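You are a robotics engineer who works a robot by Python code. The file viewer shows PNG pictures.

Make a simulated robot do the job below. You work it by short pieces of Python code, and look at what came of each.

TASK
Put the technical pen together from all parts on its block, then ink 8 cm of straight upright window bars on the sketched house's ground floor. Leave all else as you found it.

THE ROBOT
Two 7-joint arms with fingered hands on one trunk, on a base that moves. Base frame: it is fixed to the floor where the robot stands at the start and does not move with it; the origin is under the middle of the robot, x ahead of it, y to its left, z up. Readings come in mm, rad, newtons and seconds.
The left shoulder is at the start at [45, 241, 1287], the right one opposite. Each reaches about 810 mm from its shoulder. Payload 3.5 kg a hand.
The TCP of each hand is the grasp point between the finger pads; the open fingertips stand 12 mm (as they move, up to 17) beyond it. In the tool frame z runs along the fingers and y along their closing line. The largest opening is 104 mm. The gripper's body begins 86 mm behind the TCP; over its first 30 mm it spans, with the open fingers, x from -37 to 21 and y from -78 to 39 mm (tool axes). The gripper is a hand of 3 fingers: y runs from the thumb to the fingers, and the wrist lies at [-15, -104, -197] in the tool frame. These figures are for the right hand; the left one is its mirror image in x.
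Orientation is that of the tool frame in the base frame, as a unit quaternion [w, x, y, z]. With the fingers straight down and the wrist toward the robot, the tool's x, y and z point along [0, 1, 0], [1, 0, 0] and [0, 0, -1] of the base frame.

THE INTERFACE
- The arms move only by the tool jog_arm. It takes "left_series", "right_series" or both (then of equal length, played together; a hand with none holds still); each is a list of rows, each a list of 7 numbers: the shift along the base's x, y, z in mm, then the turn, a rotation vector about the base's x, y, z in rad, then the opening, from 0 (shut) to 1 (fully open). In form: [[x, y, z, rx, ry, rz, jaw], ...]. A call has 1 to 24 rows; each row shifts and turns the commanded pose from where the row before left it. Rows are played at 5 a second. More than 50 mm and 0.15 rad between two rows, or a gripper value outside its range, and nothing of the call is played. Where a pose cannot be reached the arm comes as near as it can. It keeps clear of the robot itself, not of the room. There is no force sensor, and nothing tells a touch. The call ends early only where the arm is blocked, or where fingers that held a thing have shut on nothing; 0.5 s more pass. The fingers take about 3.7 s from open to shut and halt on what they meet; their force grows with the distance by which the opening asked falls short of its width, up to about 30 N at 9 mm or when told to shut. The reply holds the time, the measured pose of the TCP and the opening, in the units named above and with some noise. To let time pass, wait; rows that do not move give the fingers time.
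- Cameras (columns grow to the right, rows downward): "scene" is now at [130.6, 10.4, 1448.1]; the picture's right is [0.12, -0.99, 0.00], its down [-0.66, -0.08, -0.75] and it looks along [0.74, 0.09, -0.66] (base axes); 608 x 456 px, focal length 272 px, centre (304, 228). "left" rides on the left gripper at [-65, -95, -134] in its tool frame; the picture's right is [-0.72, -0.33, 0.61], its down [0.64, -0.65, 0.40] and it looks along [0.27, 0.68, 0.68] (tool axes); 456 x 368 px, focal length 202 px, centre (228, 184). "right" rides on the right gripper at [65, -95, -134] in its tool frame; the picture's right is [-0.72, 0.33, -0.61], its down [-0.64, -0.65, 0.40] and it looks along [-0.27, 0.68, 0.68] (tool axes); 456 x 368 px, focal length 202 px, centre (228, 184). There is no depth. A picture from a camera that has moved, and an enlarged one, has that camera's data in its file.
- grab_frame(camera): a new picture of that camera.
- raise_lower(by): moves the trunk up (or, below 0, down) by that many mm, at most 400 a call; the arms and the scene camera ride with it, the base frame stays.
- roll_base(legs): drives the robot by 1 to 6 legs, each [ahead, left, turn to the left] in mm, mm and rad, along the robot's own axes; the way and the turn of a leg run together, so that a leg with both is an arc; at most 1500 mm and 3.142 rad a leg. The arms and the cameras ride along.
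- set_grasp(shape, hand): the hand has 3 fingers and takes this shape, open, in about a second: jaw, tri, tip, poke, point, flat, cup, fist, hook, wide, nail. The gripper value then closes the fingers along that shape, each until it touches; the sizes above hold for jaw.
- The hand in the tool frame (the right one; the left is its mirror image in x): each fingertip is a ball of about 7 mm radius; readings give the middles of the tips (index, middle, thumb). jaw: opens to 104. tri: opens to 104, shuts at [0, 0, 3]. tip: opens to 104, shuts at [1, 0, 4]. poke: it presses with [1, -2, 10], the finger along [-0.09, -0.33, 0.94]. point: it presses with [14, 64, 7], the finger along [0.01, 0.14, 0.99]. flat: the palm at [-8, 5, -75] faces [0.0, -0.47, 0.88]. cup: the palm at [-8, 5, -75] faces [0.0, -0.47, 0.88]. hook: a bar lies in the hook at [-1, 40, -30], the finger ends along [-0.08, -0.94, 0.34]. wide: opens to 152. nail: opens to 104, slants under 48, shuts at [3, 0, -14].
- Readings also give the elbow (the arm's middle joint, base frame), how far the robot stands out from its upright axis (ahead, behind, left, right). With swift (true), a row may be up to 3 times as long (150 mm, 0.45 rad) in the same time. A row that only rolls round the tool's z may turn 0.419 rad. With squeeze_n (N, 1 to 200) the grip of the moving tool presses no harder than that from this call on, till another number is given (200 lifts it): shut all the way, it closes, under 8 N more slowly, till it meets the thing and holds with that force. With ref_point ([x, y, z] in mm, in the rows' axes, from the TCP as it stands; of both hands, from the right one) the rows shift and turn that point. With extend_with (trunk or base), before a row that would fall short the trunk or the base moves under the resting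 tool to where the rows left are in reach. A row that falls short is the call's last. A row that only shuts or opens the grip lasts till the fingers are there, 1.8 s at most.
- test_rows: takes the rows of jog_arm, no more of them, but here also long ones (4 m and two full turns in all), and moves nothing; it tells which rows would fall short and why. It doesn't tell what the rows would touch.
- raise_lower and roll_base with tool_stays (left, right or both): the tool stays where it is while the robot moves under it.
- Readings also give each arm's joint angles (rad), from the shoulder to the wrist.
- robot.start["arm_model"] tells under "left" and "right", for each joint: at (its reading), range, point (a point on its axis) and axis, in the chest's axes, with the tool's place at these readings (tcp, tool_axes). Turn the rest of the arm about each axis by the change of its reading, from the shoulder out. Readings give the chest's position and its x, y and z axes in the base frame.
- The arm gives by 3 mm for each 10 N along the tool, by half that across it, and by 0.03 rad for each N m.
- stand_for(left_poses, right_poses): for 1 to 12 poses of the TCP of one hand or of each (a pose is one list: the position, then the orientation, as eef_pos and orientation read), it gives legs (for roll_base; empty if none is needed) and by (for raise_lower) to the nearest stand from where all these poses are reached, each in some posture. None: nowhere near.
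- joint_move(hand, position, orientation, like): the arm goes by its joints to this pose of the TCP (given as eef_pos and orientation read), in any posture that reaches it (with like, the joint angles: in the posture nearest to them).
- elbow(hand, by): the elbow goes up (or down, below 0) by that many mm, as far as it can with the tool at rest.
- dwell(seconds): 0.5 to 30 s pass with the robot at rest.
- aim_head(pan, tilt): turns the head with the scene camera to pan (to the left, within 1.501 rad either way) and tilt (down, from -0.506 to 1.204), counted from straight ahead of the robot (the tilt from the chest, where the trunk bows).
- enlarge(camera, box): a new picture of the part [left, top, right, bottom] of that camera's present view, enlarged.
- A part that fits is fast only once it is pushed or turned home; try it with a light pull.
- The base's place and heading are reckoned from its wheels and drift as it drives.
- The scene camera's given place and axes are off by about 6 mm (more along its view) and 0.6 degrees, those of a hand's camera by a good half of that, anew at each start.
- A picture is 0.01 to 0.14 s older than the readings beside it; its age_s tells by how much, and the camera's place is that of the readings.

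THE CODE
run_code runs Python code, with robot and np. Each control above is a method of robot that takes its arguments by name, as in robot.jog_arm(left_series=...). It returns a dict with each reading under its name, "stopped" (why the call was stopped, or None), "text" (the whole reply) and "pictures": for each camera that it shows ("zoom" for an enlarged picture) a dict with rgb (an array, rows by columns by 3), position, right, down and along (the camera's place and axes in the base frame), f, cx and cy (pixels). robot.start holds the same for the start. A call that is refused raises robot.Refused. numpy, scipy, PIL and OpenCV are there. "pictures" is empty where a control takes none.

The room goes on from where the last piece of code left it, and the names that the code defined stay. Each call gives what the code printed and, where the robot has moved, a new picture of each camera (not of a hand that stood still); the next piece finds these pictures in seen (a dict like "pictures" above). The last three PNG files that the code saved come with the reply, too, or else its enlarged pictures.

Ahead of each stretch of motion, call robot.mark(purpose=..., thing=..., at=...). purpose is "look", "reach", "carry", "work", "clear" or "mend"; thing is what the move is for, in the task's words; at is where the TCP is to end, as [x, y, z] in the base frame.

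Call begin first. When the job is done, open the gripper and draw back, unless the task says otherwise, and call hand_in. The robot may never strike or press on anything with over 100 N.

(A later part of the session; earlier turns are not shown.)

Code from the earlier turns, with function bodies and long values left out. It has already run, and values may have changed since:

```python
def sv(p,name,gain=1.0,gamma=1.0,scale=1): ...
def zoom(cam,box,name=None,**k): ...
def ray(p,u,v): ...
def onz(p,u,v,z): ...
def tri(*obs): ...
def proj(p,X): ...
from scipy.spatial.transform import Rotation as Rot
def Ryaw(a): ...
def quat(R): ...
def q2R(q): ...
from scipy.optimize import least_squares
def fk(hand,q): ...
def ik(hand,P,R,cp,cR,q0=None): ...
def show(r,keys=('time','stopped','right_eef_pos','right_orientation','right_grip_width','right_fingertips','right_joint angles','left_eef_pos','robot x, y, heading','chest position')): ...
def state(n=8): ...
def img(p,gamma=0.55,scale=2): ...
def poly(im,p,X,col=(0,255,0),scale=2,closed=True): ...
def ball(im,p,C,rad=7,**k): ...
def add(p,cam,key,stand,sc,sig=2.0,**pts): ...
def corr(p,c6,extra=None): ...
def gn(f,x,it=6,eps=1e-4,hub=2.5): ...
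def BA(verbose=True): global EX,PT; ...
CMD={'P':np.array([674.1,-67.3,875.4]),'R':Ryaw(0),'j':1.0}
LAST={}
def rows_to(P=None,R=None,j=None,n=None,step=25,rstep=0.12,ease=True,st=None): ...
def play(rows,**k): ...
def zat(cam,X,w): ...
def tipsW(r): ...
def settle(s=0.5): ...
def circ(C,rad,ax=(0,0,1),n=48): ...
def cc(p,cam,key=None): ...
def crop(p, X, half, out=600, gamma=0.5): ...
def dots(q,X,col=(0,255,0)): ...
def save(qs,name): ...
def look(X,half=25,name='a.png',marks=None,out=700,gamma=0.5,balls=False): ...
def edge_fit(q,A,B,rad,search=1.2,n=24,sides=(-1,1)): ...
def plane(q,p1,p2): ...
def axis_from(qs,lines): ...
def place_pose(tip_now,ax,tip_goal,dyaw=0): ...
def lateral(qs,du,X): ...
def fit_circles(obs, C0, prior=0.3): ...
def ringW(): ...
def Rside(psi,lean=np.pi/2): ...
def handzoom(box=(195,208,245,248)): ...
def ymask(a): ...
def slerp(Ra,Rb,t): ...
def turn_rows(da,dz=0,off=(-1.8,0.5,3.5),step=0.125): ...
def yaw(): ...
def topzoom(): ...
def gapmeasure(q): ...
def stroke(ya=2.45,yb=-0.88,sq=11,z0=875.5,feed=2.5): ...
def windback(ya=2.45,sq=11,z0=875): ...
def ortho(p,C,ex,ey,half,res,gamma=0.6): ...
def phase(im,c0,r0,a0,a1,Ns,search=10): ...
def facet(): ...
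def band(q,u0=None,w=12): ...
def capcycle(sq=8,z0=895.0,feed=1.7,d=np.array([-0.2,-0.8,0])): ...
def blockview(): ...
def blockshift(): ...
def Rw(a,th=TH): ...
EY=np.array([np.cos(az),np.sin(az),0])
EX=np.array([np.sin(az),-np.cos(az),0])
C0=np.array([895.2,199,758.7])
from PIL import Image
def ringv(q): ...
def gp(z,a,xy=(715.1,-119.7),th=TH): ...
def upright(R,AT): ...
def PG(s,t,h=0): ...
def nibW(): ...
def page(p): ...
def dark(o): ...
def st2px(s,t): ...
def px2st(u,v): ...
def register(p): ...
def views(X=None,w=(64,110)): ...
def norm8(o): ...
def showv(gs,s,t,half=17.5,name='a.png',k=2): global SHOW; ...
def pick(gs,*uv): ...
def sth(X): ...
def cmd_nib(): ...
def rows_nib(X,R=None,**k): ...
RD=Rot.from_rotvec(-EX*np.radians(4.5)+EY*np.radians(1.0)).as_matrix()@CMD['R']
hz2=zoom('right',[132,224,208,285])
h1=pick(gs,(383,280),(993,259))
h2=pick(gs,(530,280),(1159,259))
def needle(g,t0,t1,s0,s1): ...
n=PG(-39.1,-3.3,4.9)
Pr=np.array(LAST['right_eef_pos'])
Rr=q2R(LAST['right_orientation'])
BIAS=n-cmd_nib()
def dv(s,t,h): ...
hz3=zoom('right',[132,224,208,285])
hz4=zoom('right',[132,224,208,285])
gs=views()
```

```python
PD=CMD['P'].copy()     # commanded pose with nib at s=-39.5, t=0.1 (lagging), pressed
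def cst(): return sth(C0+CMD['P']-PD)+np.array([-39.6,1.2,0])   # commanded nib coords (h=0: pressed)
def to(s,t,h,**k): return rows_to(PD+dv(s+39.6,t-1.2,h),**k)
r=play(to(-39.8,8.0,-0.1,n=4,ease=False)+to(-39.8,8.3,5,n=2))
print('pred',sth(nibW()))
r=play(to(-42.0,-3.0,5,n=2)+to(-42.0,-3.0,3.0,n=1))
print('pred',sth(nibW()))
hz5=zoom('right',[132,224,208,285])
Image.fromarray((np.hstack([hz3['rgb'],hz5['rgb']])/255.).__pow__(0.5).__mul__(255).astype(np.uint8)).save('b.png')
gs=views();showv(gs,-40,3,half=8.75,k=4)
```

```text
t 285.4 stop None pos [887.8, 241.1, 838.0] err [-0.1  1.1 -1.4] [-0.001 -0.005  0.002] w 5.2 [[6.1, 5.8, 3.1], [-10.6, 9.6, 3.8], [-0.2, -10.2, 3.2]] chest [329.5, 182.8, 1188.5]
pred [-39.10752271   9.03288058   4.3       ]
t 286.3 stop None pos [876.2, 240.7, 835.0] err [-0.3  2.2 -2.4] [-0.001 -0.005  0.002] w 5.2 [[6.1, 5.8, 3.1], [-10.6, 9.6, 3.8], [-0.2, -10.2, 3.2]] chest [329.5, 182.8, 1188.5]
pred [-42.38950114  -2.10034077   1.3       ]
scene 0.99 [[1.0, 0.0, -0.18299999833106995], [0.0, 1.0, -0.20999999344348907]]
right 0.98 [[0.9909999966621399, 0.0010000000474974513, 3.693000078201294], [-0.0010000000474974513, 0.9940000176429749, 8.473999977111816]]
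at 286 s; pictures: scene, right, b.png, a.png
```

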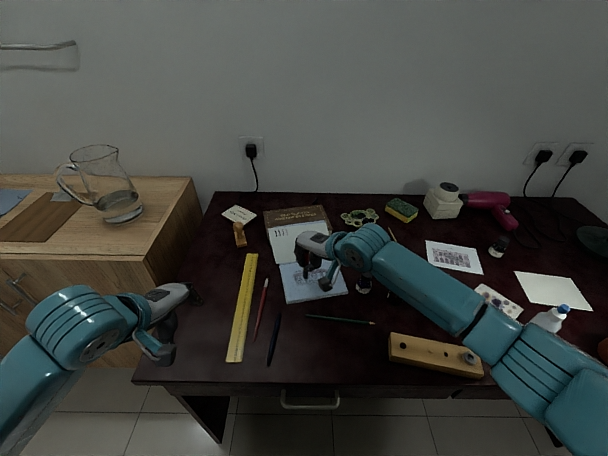

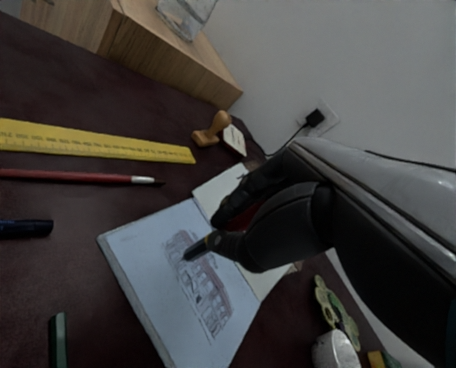

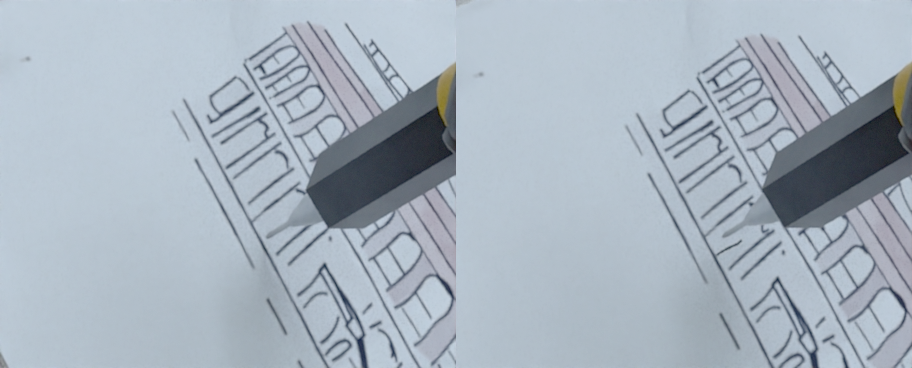

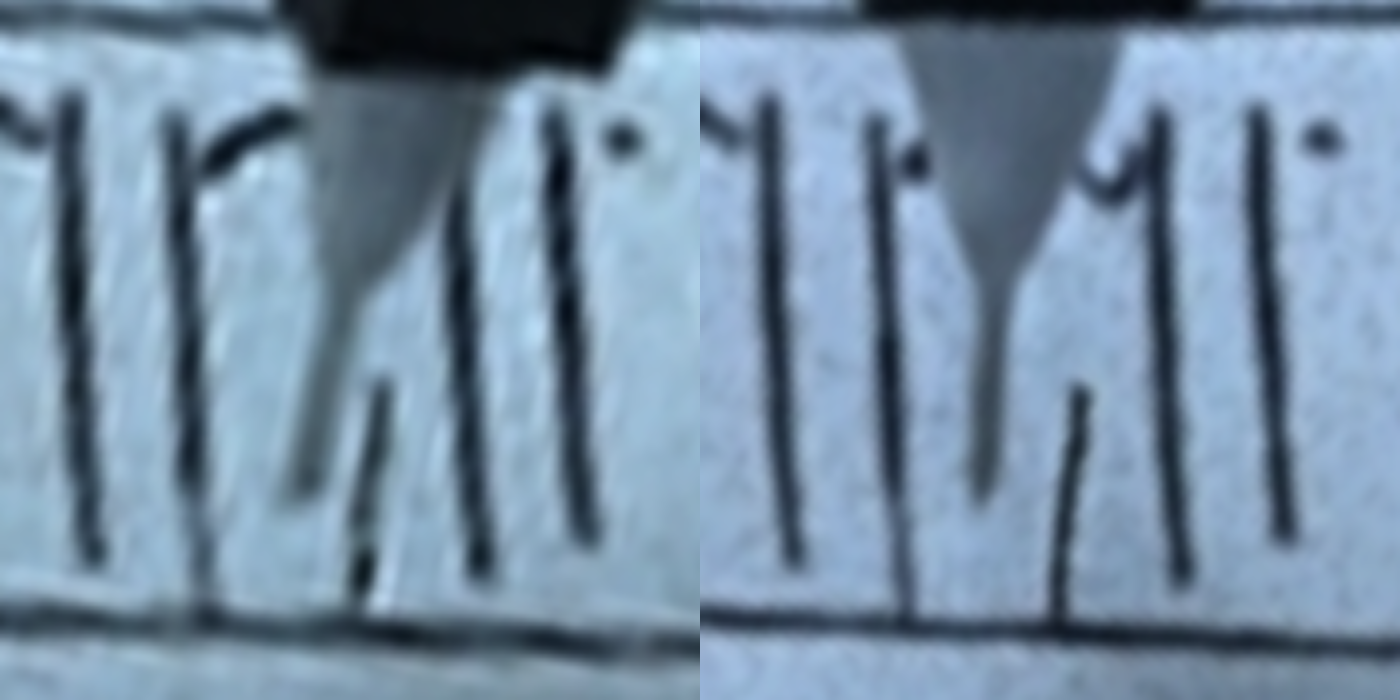

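```python
r=play(to(-42.1,-3.4,-0.4,n=2)+to(-42.45,0.6,-1.4,n=2)+to(-42.6,8.6,-1.8,n=4,ease=False))
print('pred',sth(nibW()))
hz6=zoom('right',[132,224,208,285])
Image.fromarray((np.hstack([hz3['rgb'],hz6['rgb']])/255.).__pow__(0.5).__mul__(255).astype(np.uint8)).save('b.png')
gs=views();showv(gs,-40,3,half=8.75,k=4)
```

```text
t 288.2 stop None pos [886.8, 245.6, 831.5] err [-0.5  2.9 -1.1] [-0.    -0.003  0.002] w 5.6 [[6.1, 5.8, 3.1], [-10.4, 9.7, 4.0], [-0.2, -10.2, 3.2]] chest [329.3, 182.8, 1188.5]
pred [-43.7901242    9.39142636  -2.20812672]
scene 0.99 [[0.9990000128746033, 0.0, -0.40799999237060547], [0.0, 1.0, 0.37400001287460327]]
right 0.99 [[0.9929999709129333, -0.0, 27.134000778198242], [0.0010000000474974513, 0.9959999918937683, 6.552000045776367]]
at 288 s; pictures: scene, right, b.png, a.png
```

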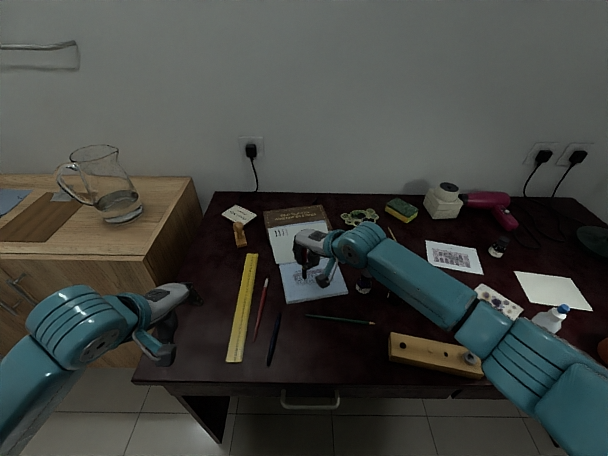

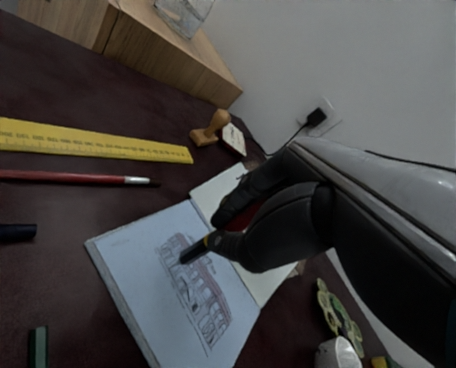

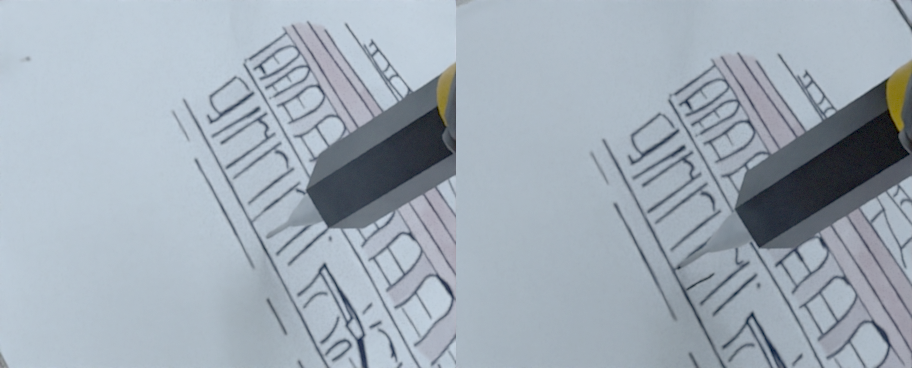

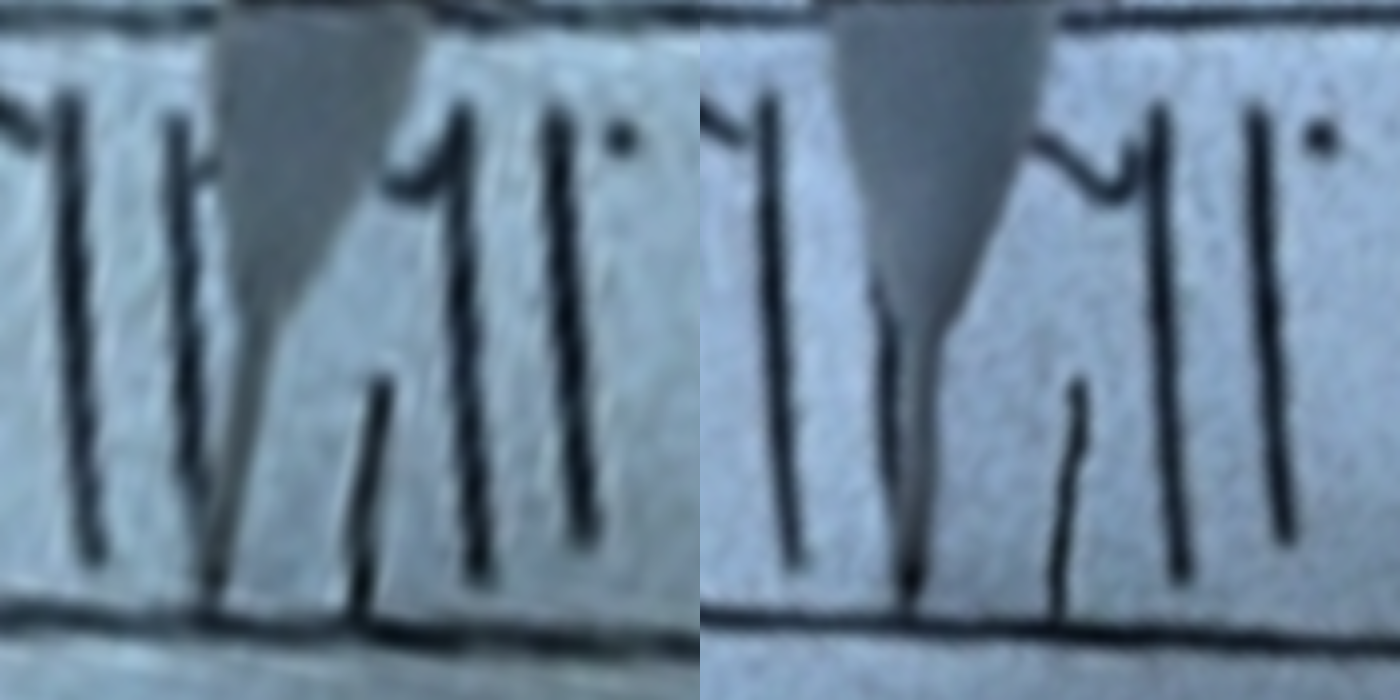

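```python
r=play(to(-41.9,8.6,1.0,n=6,ease=False)+to(-41.9,8.6,5,n=1))
print('pred',sth(nibW()))
hz7=zoom('right',[132,224,208,285])
Image.fromarray((np.hstack([hz3['rgb'],hz7['rgb']])/255.).__pow__(0.5).__mul__(255).astype(np.uint8)).save('b.png')
gs=views();showv(gs,-40,5,half=8.75,k=4)
print(r['right_joint angles'],r['right_elbow'])
```

```text
t 289.9 stop None pos [886.1, 244.7, 836.9] err [-1.4  2.6 -2.5] [-0.001 -0.005  0.002] w 5.9 [[6.1, 5.8, 3.1], [-10.2, 9.2, 4.1], [-0.3, -10.8, 3.4]] chest [329.5, 182.8, 1188.5]
pred [-43.06007972   8.55612789   3.2       ]
scene 0.98 [[1.0, 0.0010000000474974513, -0.4819999933242798], [0.0, 1.0, -0.1770000010728836]]
right 0.98 [[0.9900000095367432, 0.0020000000949949026, 8.060999870300293], [0.0010000000474974513, 0.9919999837875366, 14.243000030517578]]
[1.08, 0.131, -1.11, 1.164, 0.785, -0.735, 0.099] [599.5, -70.6, 1015.2]
at 290 s; pictures: scene, right, b.png, a.png
```

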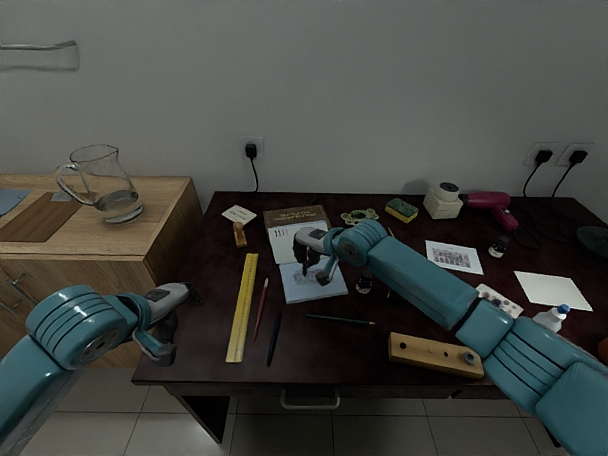

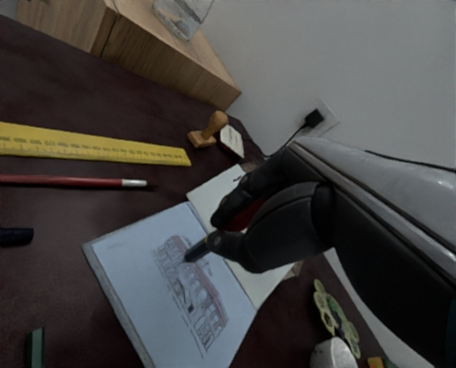

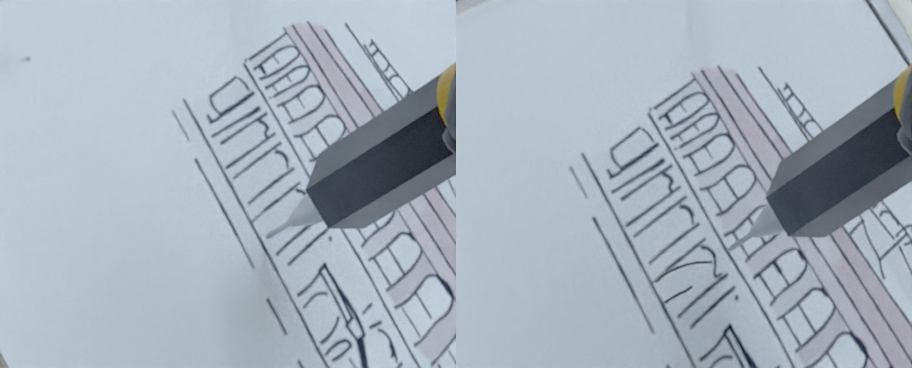

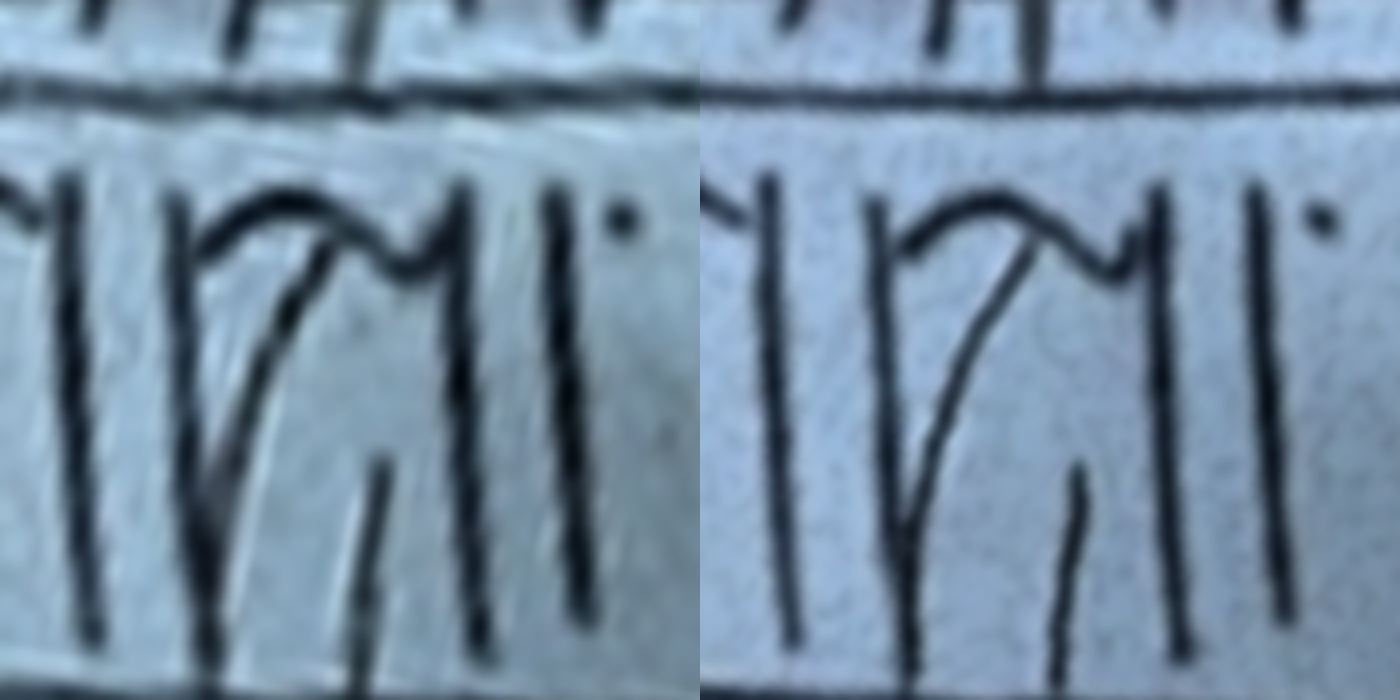

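```python
showv(gs,-40,14,half=17.5,k=2)
RL=Rot.from_rotvec(EX*np.radians(18)+EY*np.radians(1.5)).as_matrix()@CMD['R']
print('lean',sth(C0+RL@CMD['R'].T@np.array([0,0,1.])))
st=dict(CMD)
t=robot.test_rows(right_series=rows_nib(PG(-50,12,6),RL,n=5,st=st)+rows_nib(PG(35,-8,0),RL,n=3,st=st));print(t['text'])
```

```text
lean [ 0.02574846 -0.30898146  0.95071945]
every row is in reach
right fingertips at the last pose, as now bent (base frame): [[874.0, 167.0, 827.0], [888.0, 157.0, 830.0], [868.0, 152.0, 820.0]]
at 290 s; pictures: scene, a.png
```

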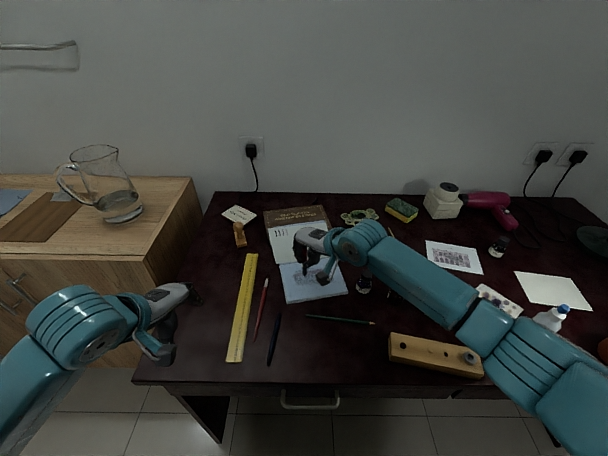

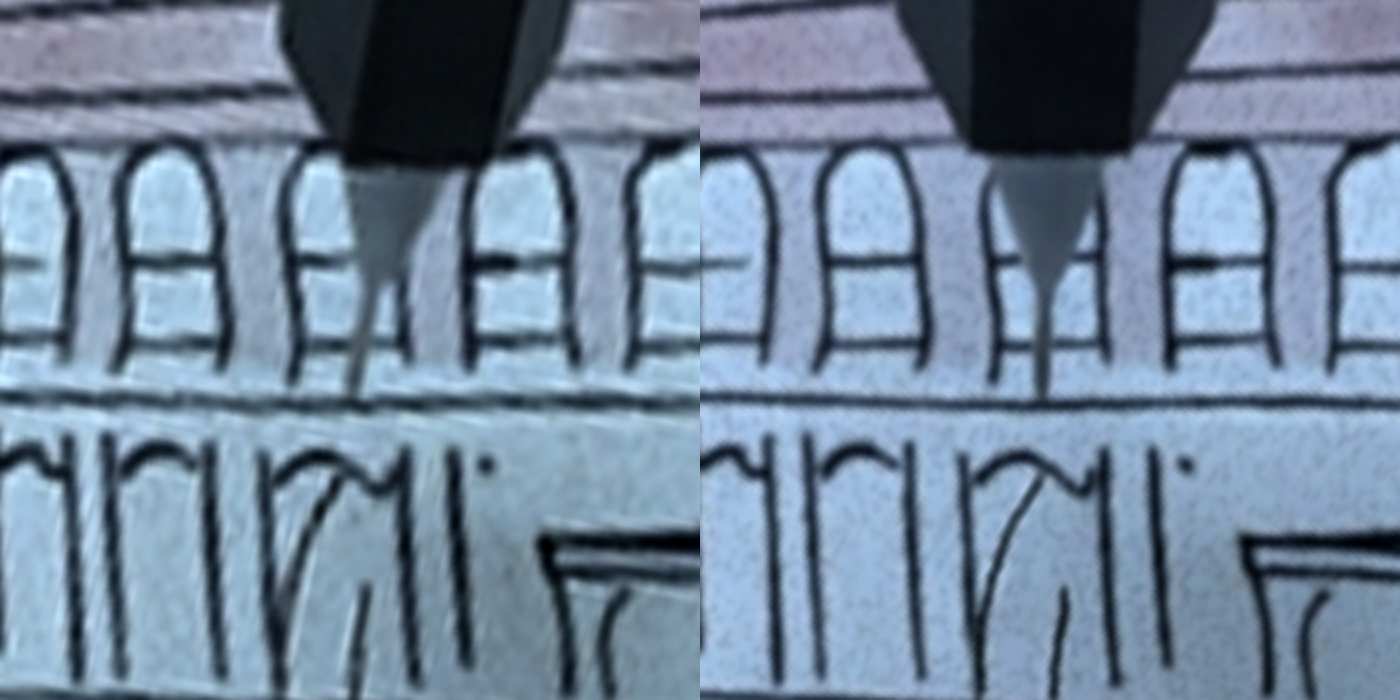

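```python
n=pick(gs,(352,405),(1042,407));h1=pick(gs,(347,168),(971,156));h2=pick(gs,(494,167),(1133,156));print(sth(n),sth(h1),sth(h2))
n=PG(-40.55,8.3,3.8)
Pr=np.array(LAST['right_eef_pos']);Rr=q2R(LAST['right_orientation']);NT=Rr.T@(n-Pr);BIAS=n-cmd_nib();print(NT,BIAS)
Rm=Rot.from_rotvec(Rot.from_matrix(RL@CMD['R'].T).as_rotvec()*0.35).as_matrix()@CMD['R']
r=play(rows_nib(PG(-43,13,10)-BIAS,Rm,n=2)+rows_nib(PG(-49.6,24,8)-BIAS,RL,n=3)+rows_nib(PG(-49.6,18,5)-BIAS,RL,n=2))
print('pred',sth(nibW()),r['right_joint angles'],r['right_elbow'])
hz8=zoom('right',[132,224,208,285])
Image.fromarray((np.hstack([hz7['rgb'],hz8['rgb']])/255.).__pow__(0.5).__mul__(255).astype(np.uint8)).save('b.png')
gs=views();showv(gs,-48,22,half=17.5,k=2)
```

```text
res [0.02, 0.02]
res [0.1, 0.1]
res [0.12, 0.12]
[-40.5878561    8.30331064   3.8975604 ] [-44.66490734   3.33348047  25.49725196] [-37.68184742   3.19655282  25.70191199]
[ -6.31675219 -16.94387241  72.43613067] [-1.05242461  2.57398559 -2.50652609]
t 291.6 stop None pos [870.7, 247.0, 835.7] err [-2.   2.3 -0.7] [-0.004 -0.005  0.003] w 6.0 [[6.1, 5.8, 3.1], [-10.2, 9.2, 4.1], [-0.3, -10.8, 3.4]] chest [329.4, 182.8, 1188.5]
pred [-49.3462842   17.23996992   6.88158303] [0.834, 0.209, -1.025, 1.391, 0.347, -0.494, 0.23] [552.8, -94.6, 963.8]
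scene 0.98 [[1.0, 0.0010000000474974513, 0.08399999886751175], [0.0, 1.0, 0.09200000017881393]]
right 0.98 [[0.9909999966621399, 0.0, 19.500999450683594], [0.003000000026077032, 0.9959999918937683, 24.924999237060547]]
at 292 s; pictures: scene, right, b.png, a.png
```

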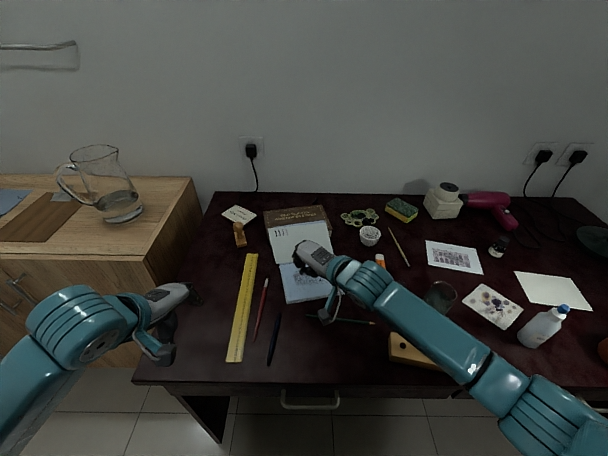

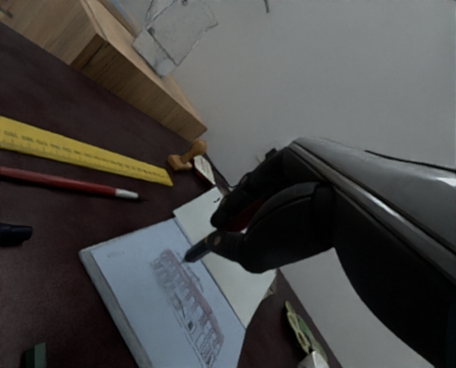

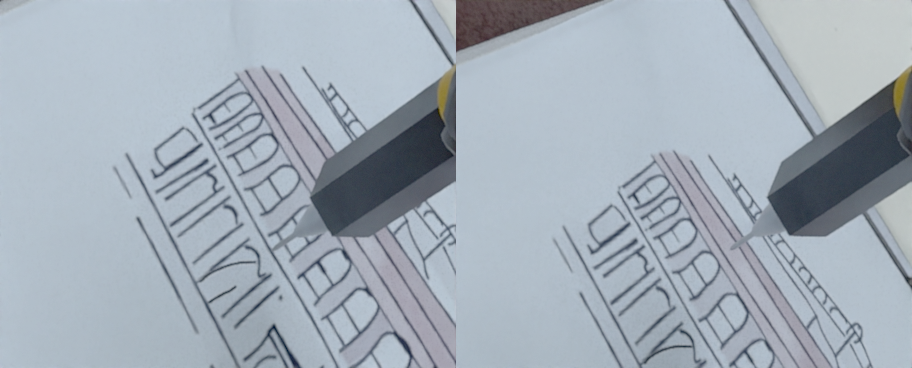

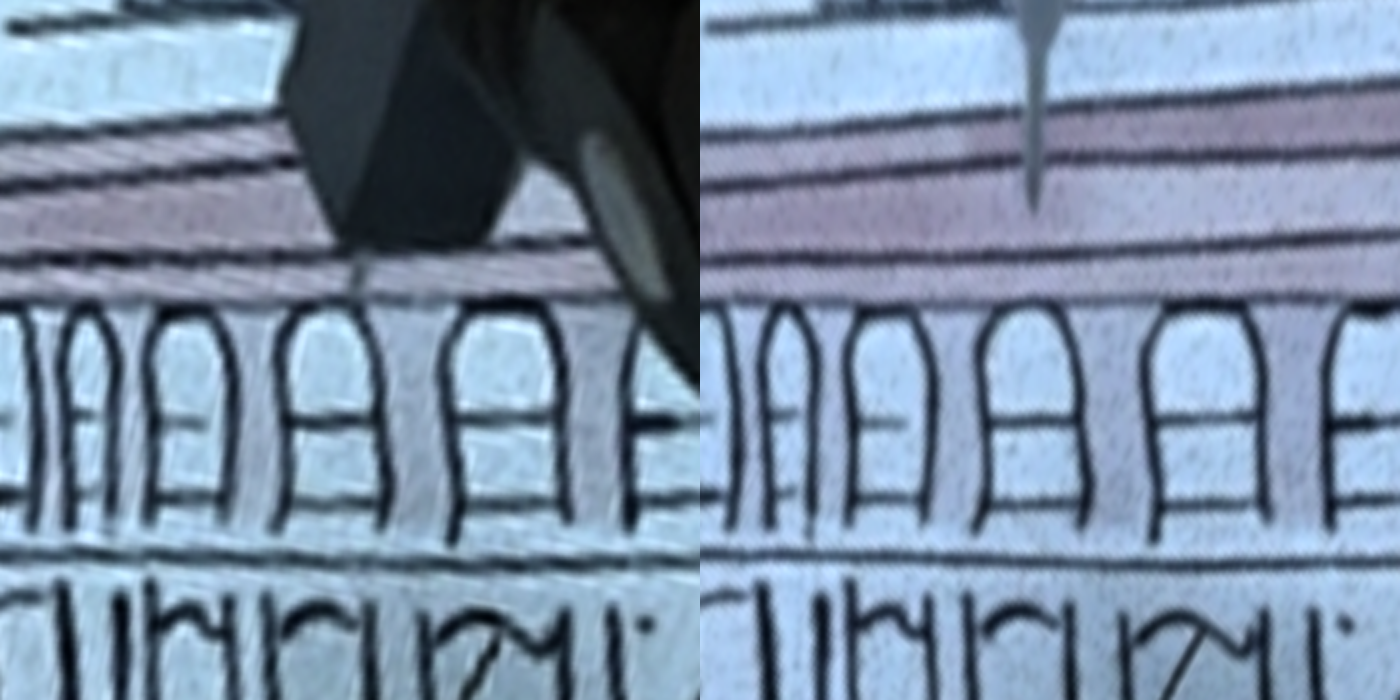

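```python
n=pick(gs,(354,303),(1032,215));print(sth(n),[sth(g['p']['position']) for g in gs])
q=np.array(LAST['right_joint angles']);cp=np.array(LAST['chest position']);cR=np.array(LAST['chest axes']).T
def nibfk(q):
    p,R,_=fk('right',q);return cp+cR@(p+R@NT),cR@R
def jac(q):
    p0,R0_=nibfk(q);J=np.zeros((6,7))
    for i in range(7):
        dq=np.zeros(7);dq[i]=1e-4;p,R=nibfk(q+dq);J[:3,i]=sth(C0+p-p0)/1e-4;J[3:,i]=Rot.from_matrix(R@R0_.T).as_rotvec()/1e-4
    return J
J=jac(q);np.set_printoptions(suppress=True,precision=2)
print('nib per mrad\n',J[:3]/1000)
for d in ([0,-1,0],[0,0,-1],[1,0,0]): print(d,1000*np.linalg.pinv(J)@np.r_[d,0,0,0])
q3=look(nibW()+dv(0,-20,55),75,name='c.png',gamma=0.5,marks=[n])
```

```text
res [0.09, 0.09]
[-49.0444362   18.84714081   7.07025949] [array([-144.44950498, -433.94450922,  593.10852999]), array([ -53.46731094, -166.42478604,  138.54174294])]
nib per mrad
 [[ 0.13  0.7   0.24 -0.35 -0.17 -0.16 -0.08]
 [ 0.4  -0.02  0.26 -0.01 -0.11  0.13 -0.04]
 [ 0.55 -0.24  0.31  0.38 -0.04  0.19 -0.  ]]
[0, -1, 0] [-2.92  1.86  1.14  5.37 -2.53 -2.24  1.12]
[0, 0, -1] [-0.99 -0.68 -0.4  -2.9  -0.68  2.92 -0.42]
[1, 0, 0] [ 0.91  2.61 -0.65  0.5   2.84  1.22 -0.77]
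at 292 s; pictures: c.png
```

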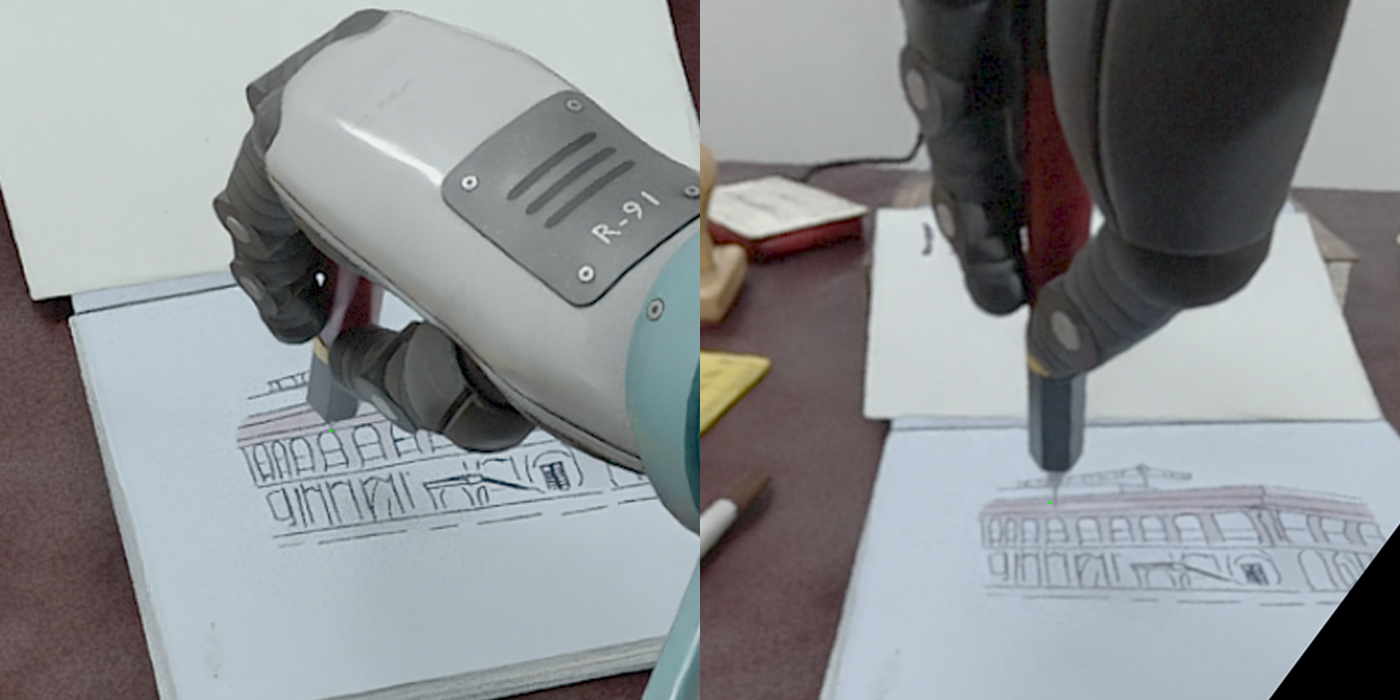

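```python
Pr=np.array(LAST['right_eef_pos']);Rr=q2R(LAST['right_orientation']);NT=Rr.T@(n-Pr)
PD=CMD['P'].copy();ND=sth(n)
def cst(): return sth(C0+CMD['P']-PD)+ND
def to(s,t,h,**k): return rows_to(PD+dv(*(np.array([s,t,h])-ND)),ease=False,**k)
DN=np.linalg.norm(gs[1]['p']['position']-n)
def truecam(g):
    # refine the hand camera's pose on the sketch
    p=g['p'];pts=[];obs=[]
    for s in np.linspace(-65,35,6):
        for t in (-8,10,30):
            u,v=st2px(s,t);uu,vv=g['W']@np.array([u,v,1.]);pts.append(PG(s,t));obs.append(proj(p,PG(*px2st(uu,vv))))
    def f(c):
        q=corr(p,c);return np.r_[np.ravel([np.array(proj(q,X))-o for X,o in zip(pts,obs)]),c[3:]*300]
    return corr(p,least_squares(f,np.zeros(6)).x)
pc=truecam(gs[1]);A=np.array([pc['right'],pc['down'],pc['along']]);NC=A@(n-pc['position']);print(NC,sth(pc['position']))
def virt(g):
    pc=truecam(g);return sth(pc['position']+np.array([pc['right'],pc['down'],pc['along']]).T@NC)
HZ=hz8
def check(s,t,half=8.75,k=4):
    global gs,hz
    hz=zoom('right',[132,224,208,285])
    Image.fromarray((np.hstack([HZ['rgb'],hz['rgb']])/255.).__pow__(0.5).__mul__(255).astype(np.uint8)).save('b.png')
    gs=views();showv(gs,s,t,half=half,k=k);print('cmd',cst(),'reading',sth(nibW()),'camera',virt(gs[1]))
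r=play(to(-49.6,10.2,1.2,n=4))
check(-49.5,6)
```

```text
[-51.2   83.04 204.76] [ -55.43 -165.01  139.74]
t 292.7 stop None pos [862.7, 244.3, 828.5] err [-1.6  1.8 -2.1] [-0.   -0.01  0.  ] w 6.0 [[6.1, 5.8, 3.1], [-10.2, 9.2, 4.1], [-0.3, -10.8, 3.4]] chest [329.4, 182.8, 1188.5]
scene 0.85 [[1.0, 0.0010000000474974513, -0.7139999866485596], [0.0, 1.0, -0.23199999332427979]]
right 0.98 [[0.9879999756813049, -0.0, 15.854999542236328], [0.006000000052154064, 0.9909999966621399, 30.000999450683594]]
cmd [-49.6  10.2   1.2] reading [-48.99  10.4   -0.13] camera [-49.35  10.15   0.18]
at 293 s; pictures: scene, right, b.png, a.png
```

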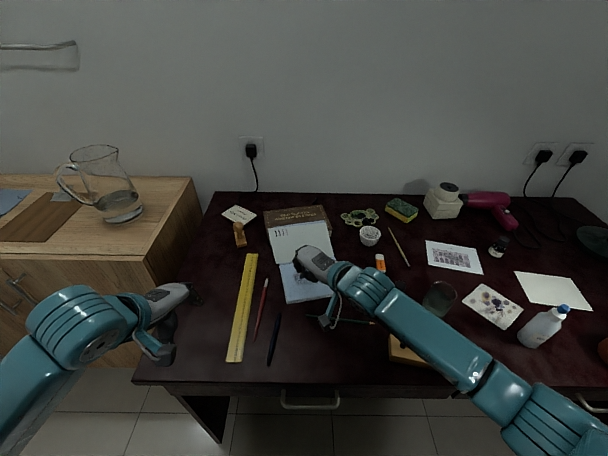

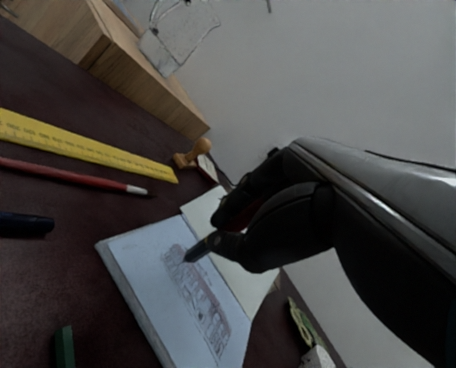

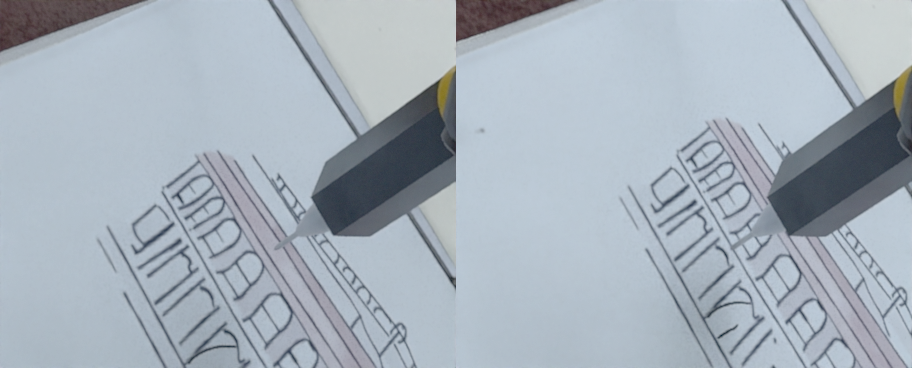

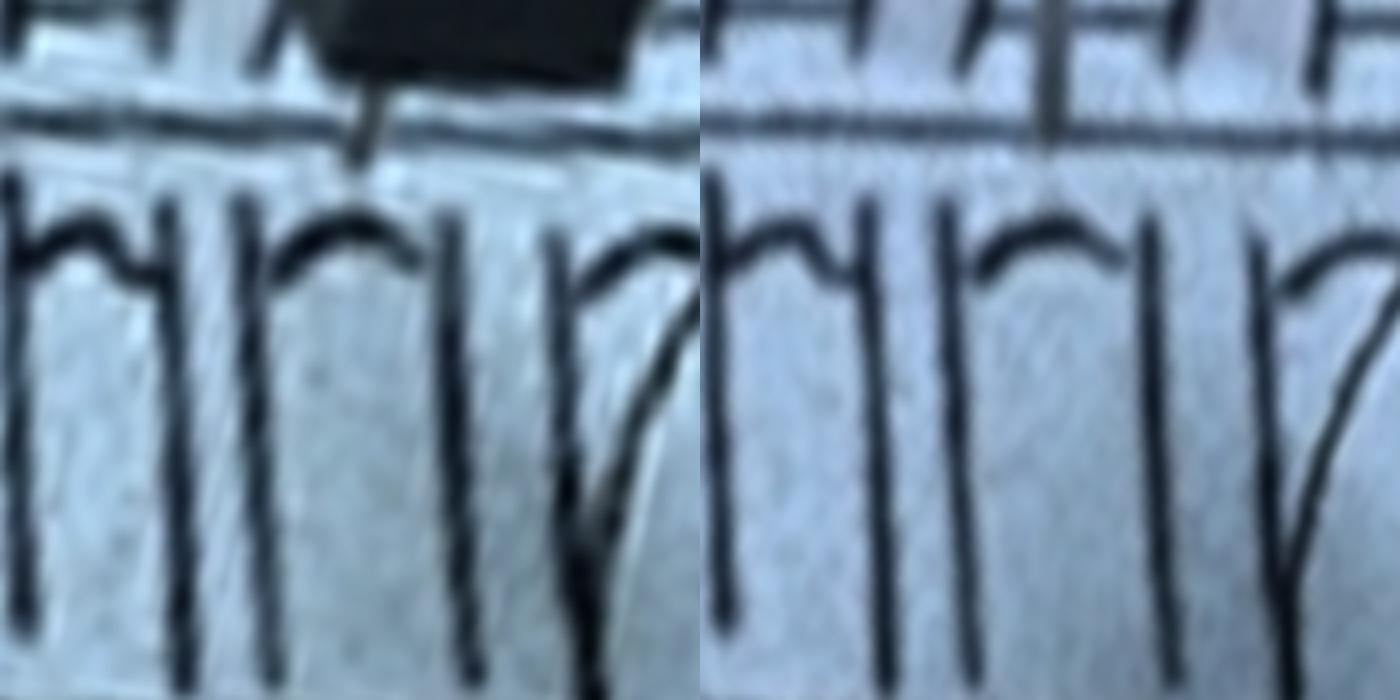

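```python
PD=CMD['P'].copy();ND=np.array([-49.45,9.9,0.7])
r=play(to(-49.45,8.7,0,n=1)+to(-49.4,5.5,-1.0,n=2)+to(-49.3,-1.0,-1.0,n=3))
check(-49.5,4)
```

```text
t 294.2 stop None pos [854.1, 240.2, 826.1] err [ 0.1  1.3 -2.8] [-0.   -0.01  0.  ] w 6.4 [[6.1, 5.8, 3.1], [-11.7, 8.6, 3.4], [-0.3, -10.8, 3.4]] chest [329.4, 182.8, 1188.5]
scene 0.76 [[1.003999948501587, 0.0, -0.36899998784065247], [0.0010000000474974513, 1.0, 0.38999998569488525]]
right 0.98 [[0.9850000143051147, 0.0010000000474974513, 16.788999557495117], [0.0020000000949949026, 0.9879999756813049, 30.97599983215332]]
cmd [-49.3  -1.   -1. ] reading [-47.82   0.95  -2.53] camera [-48.59   0.02  -1.66]
at 294 s; pictures: scene, right, b.png, a.png
```

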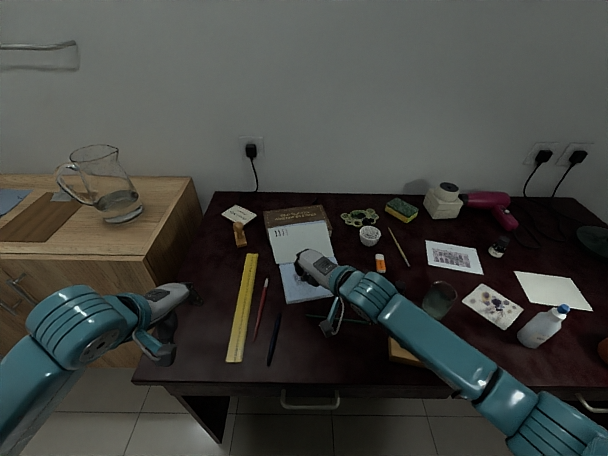

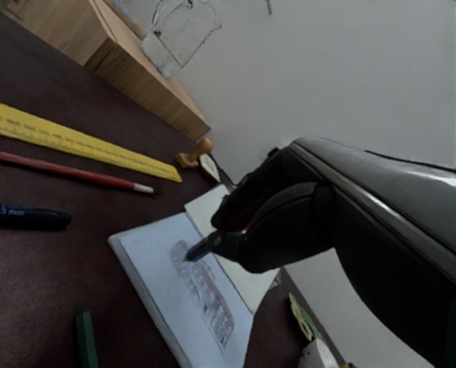

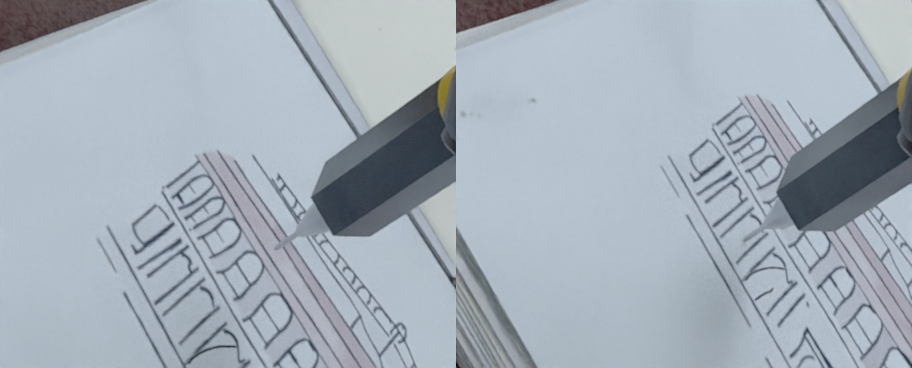

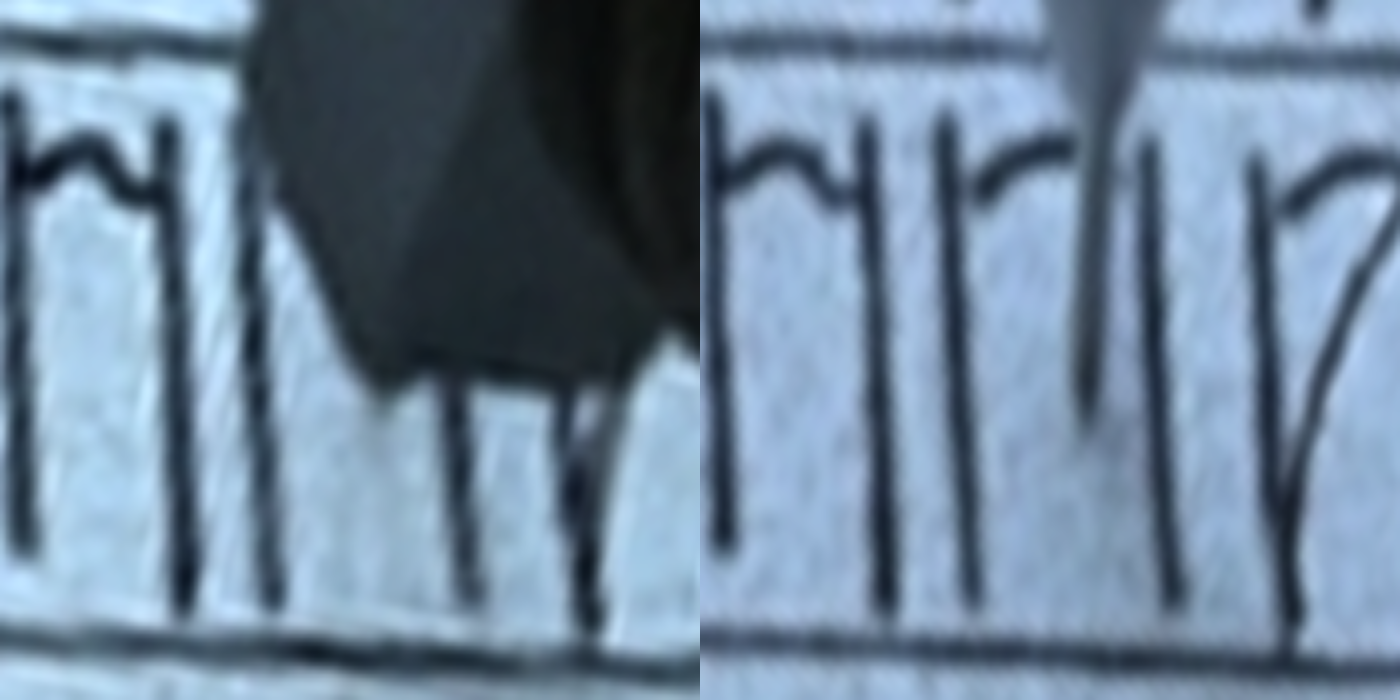

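```python
NC=NC*(1-0.9/np.linalg.norm(NC))
r=play(to(-49.3,-3.2,0,n=1)+to(-49.3,-7.5,3.2,n=1)+to(-51,-4,8,n=1)+to(-56.4,19,9,n=2)+to(-56.6,21,7.5,n=1)+to(-56.6,11.5,1.7,n=3))
check(-52,5)
```

```text
t 296.3 stop None pos [863.4, 250.4, 830.0] err [-0.2  0.6 -1.6] [-0.   -0.01  0.  ] w 6.3 [[4.6, 6.0, 2.9], [-11.7, 8.6, 3.4], [-0.3, -10.8, 3.4]] chest [329.4, 182.7, 1188.5]
scene 0.85 [[1.0, 0.0010000000474974513, -0.7269999980926514], [0.0, 1.0, -0.035999998450279236]]
right 0.97 [[0.9769999980926514, 0.0010000000474974513, 7.038000106811523], [0.0020000000949949026, 0.9769999980926514, 54.762001037597656]]
cmd [-56.6  11.5   1.7] reading [-54.57  12.99   1.37] camera [-55.55  11.29   2.6 ]
at 296 s; pictures: scene, right, b.png, a.png
```

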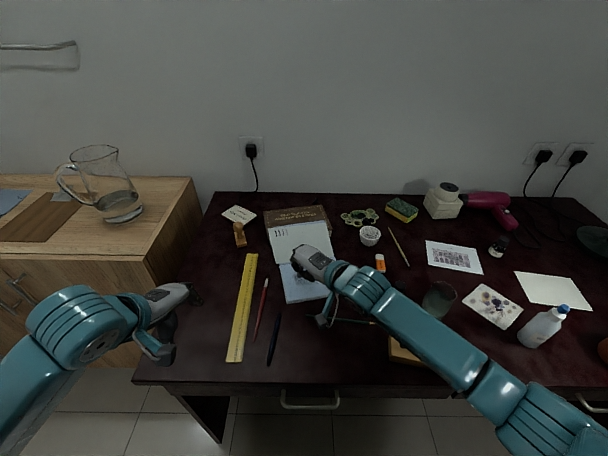

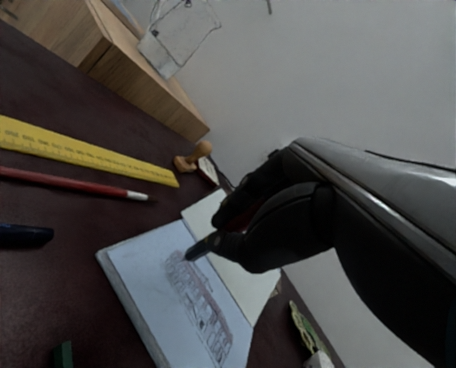

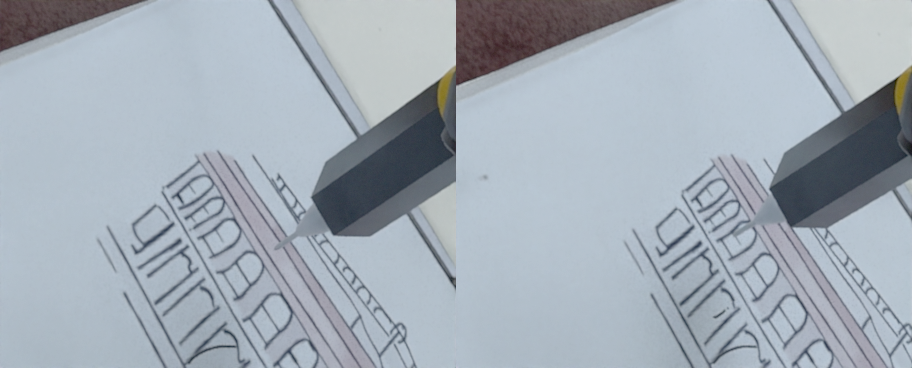

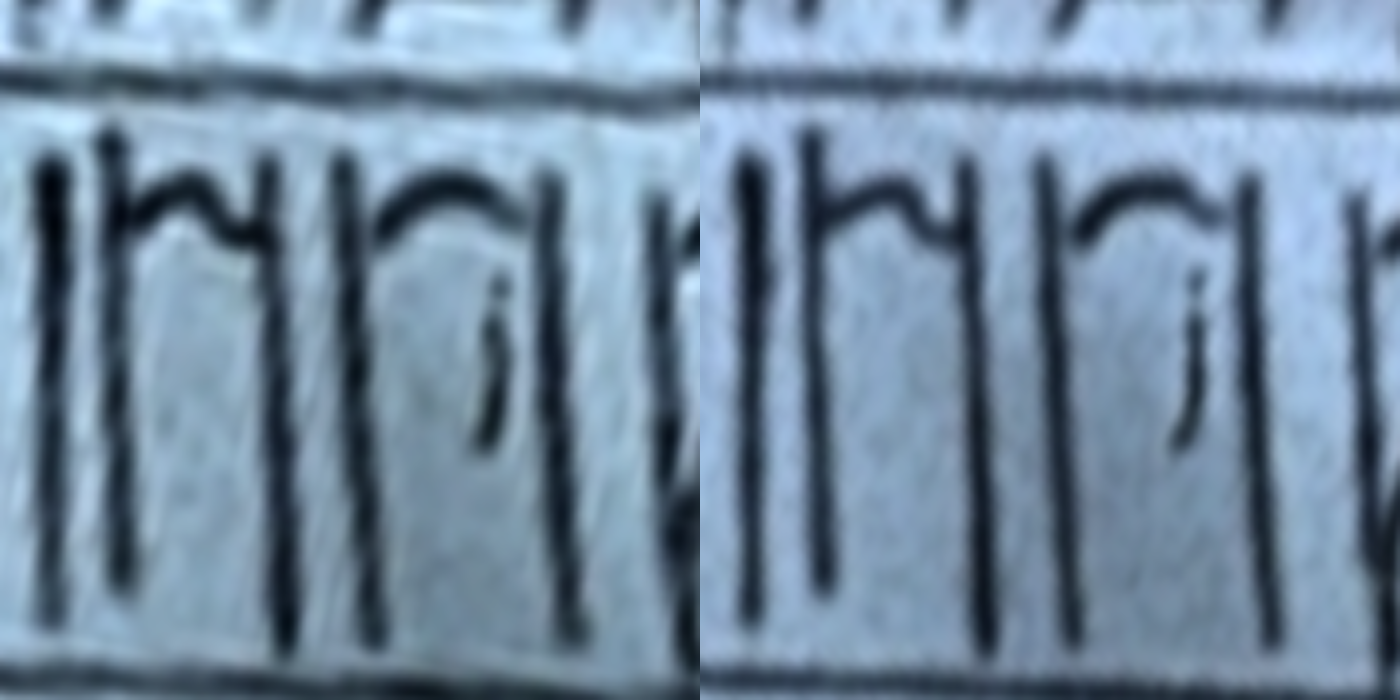

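```python
SK=np.array([715.1,-119.1,792.0])
NT=NT+RL.T@dv(-1.3,1.9,0.6)
RS=Rot.from_rotvec([0,0,-0.03]).as_matrix()@RD
goal=SK+[0,0,12]-RS@NT-np.array([-0.7,1.5,-1.8]);print(goal)
robot.mark(purpose='mend',thing='technical pen, back into its block for a firmer grip',at=[float(x) for x in goal-[0,0,44]])
def curve(c1,c2,goal,R,n):
    P0=CMD['P'].copy();Ra=CMD['R'].copy();c1=P0+c1;c2=goal+c2
    u=np.linspace(0,1,n+1)[1:];u=0.5*u+0.5*(3*u**2-2*u**3);rows=[]
    for k in u:
        Pk=(1-k)**3*P0+3*(1-k)**2*k*c1+3*(1-k)*k**2*c2+k**3*goal
        rows+=rows_to(Pk,Rot.from_rotvec(Rot.from_matrix(R@Ra.T).as_rotvec()*k).as_matrix()@Ra,n=1)
    return rows
r=play(curve(np.array([-50,-40,75]),np.array([10,100,35]),goal,RS,16))
print(nibW())
qs=look(SK+[0,0,32],45,gamma=0.42,marks=[nibW(),SK])
q2=look(SK+[0,0,16],22,gamma=0.42,name='b.png')
```

```text
[ 708.98 -117.92  880.59]
t 299.9 stop None pos [709.9, -117.7, 879.6] err [ 0.9  0.2 -1. ] [-0.01 -0.01  0.01] w 5.0 [[5.5, 6.5, 2.5], [-11.6, 8.6, 4.2], [-0.3, -10.8, 3.4]] chest [329.4, 182.8, 1188.8]
[ 717.12 -120.64  804.86]
at 300 s; pictures: scene, right, a.png, b.png
```

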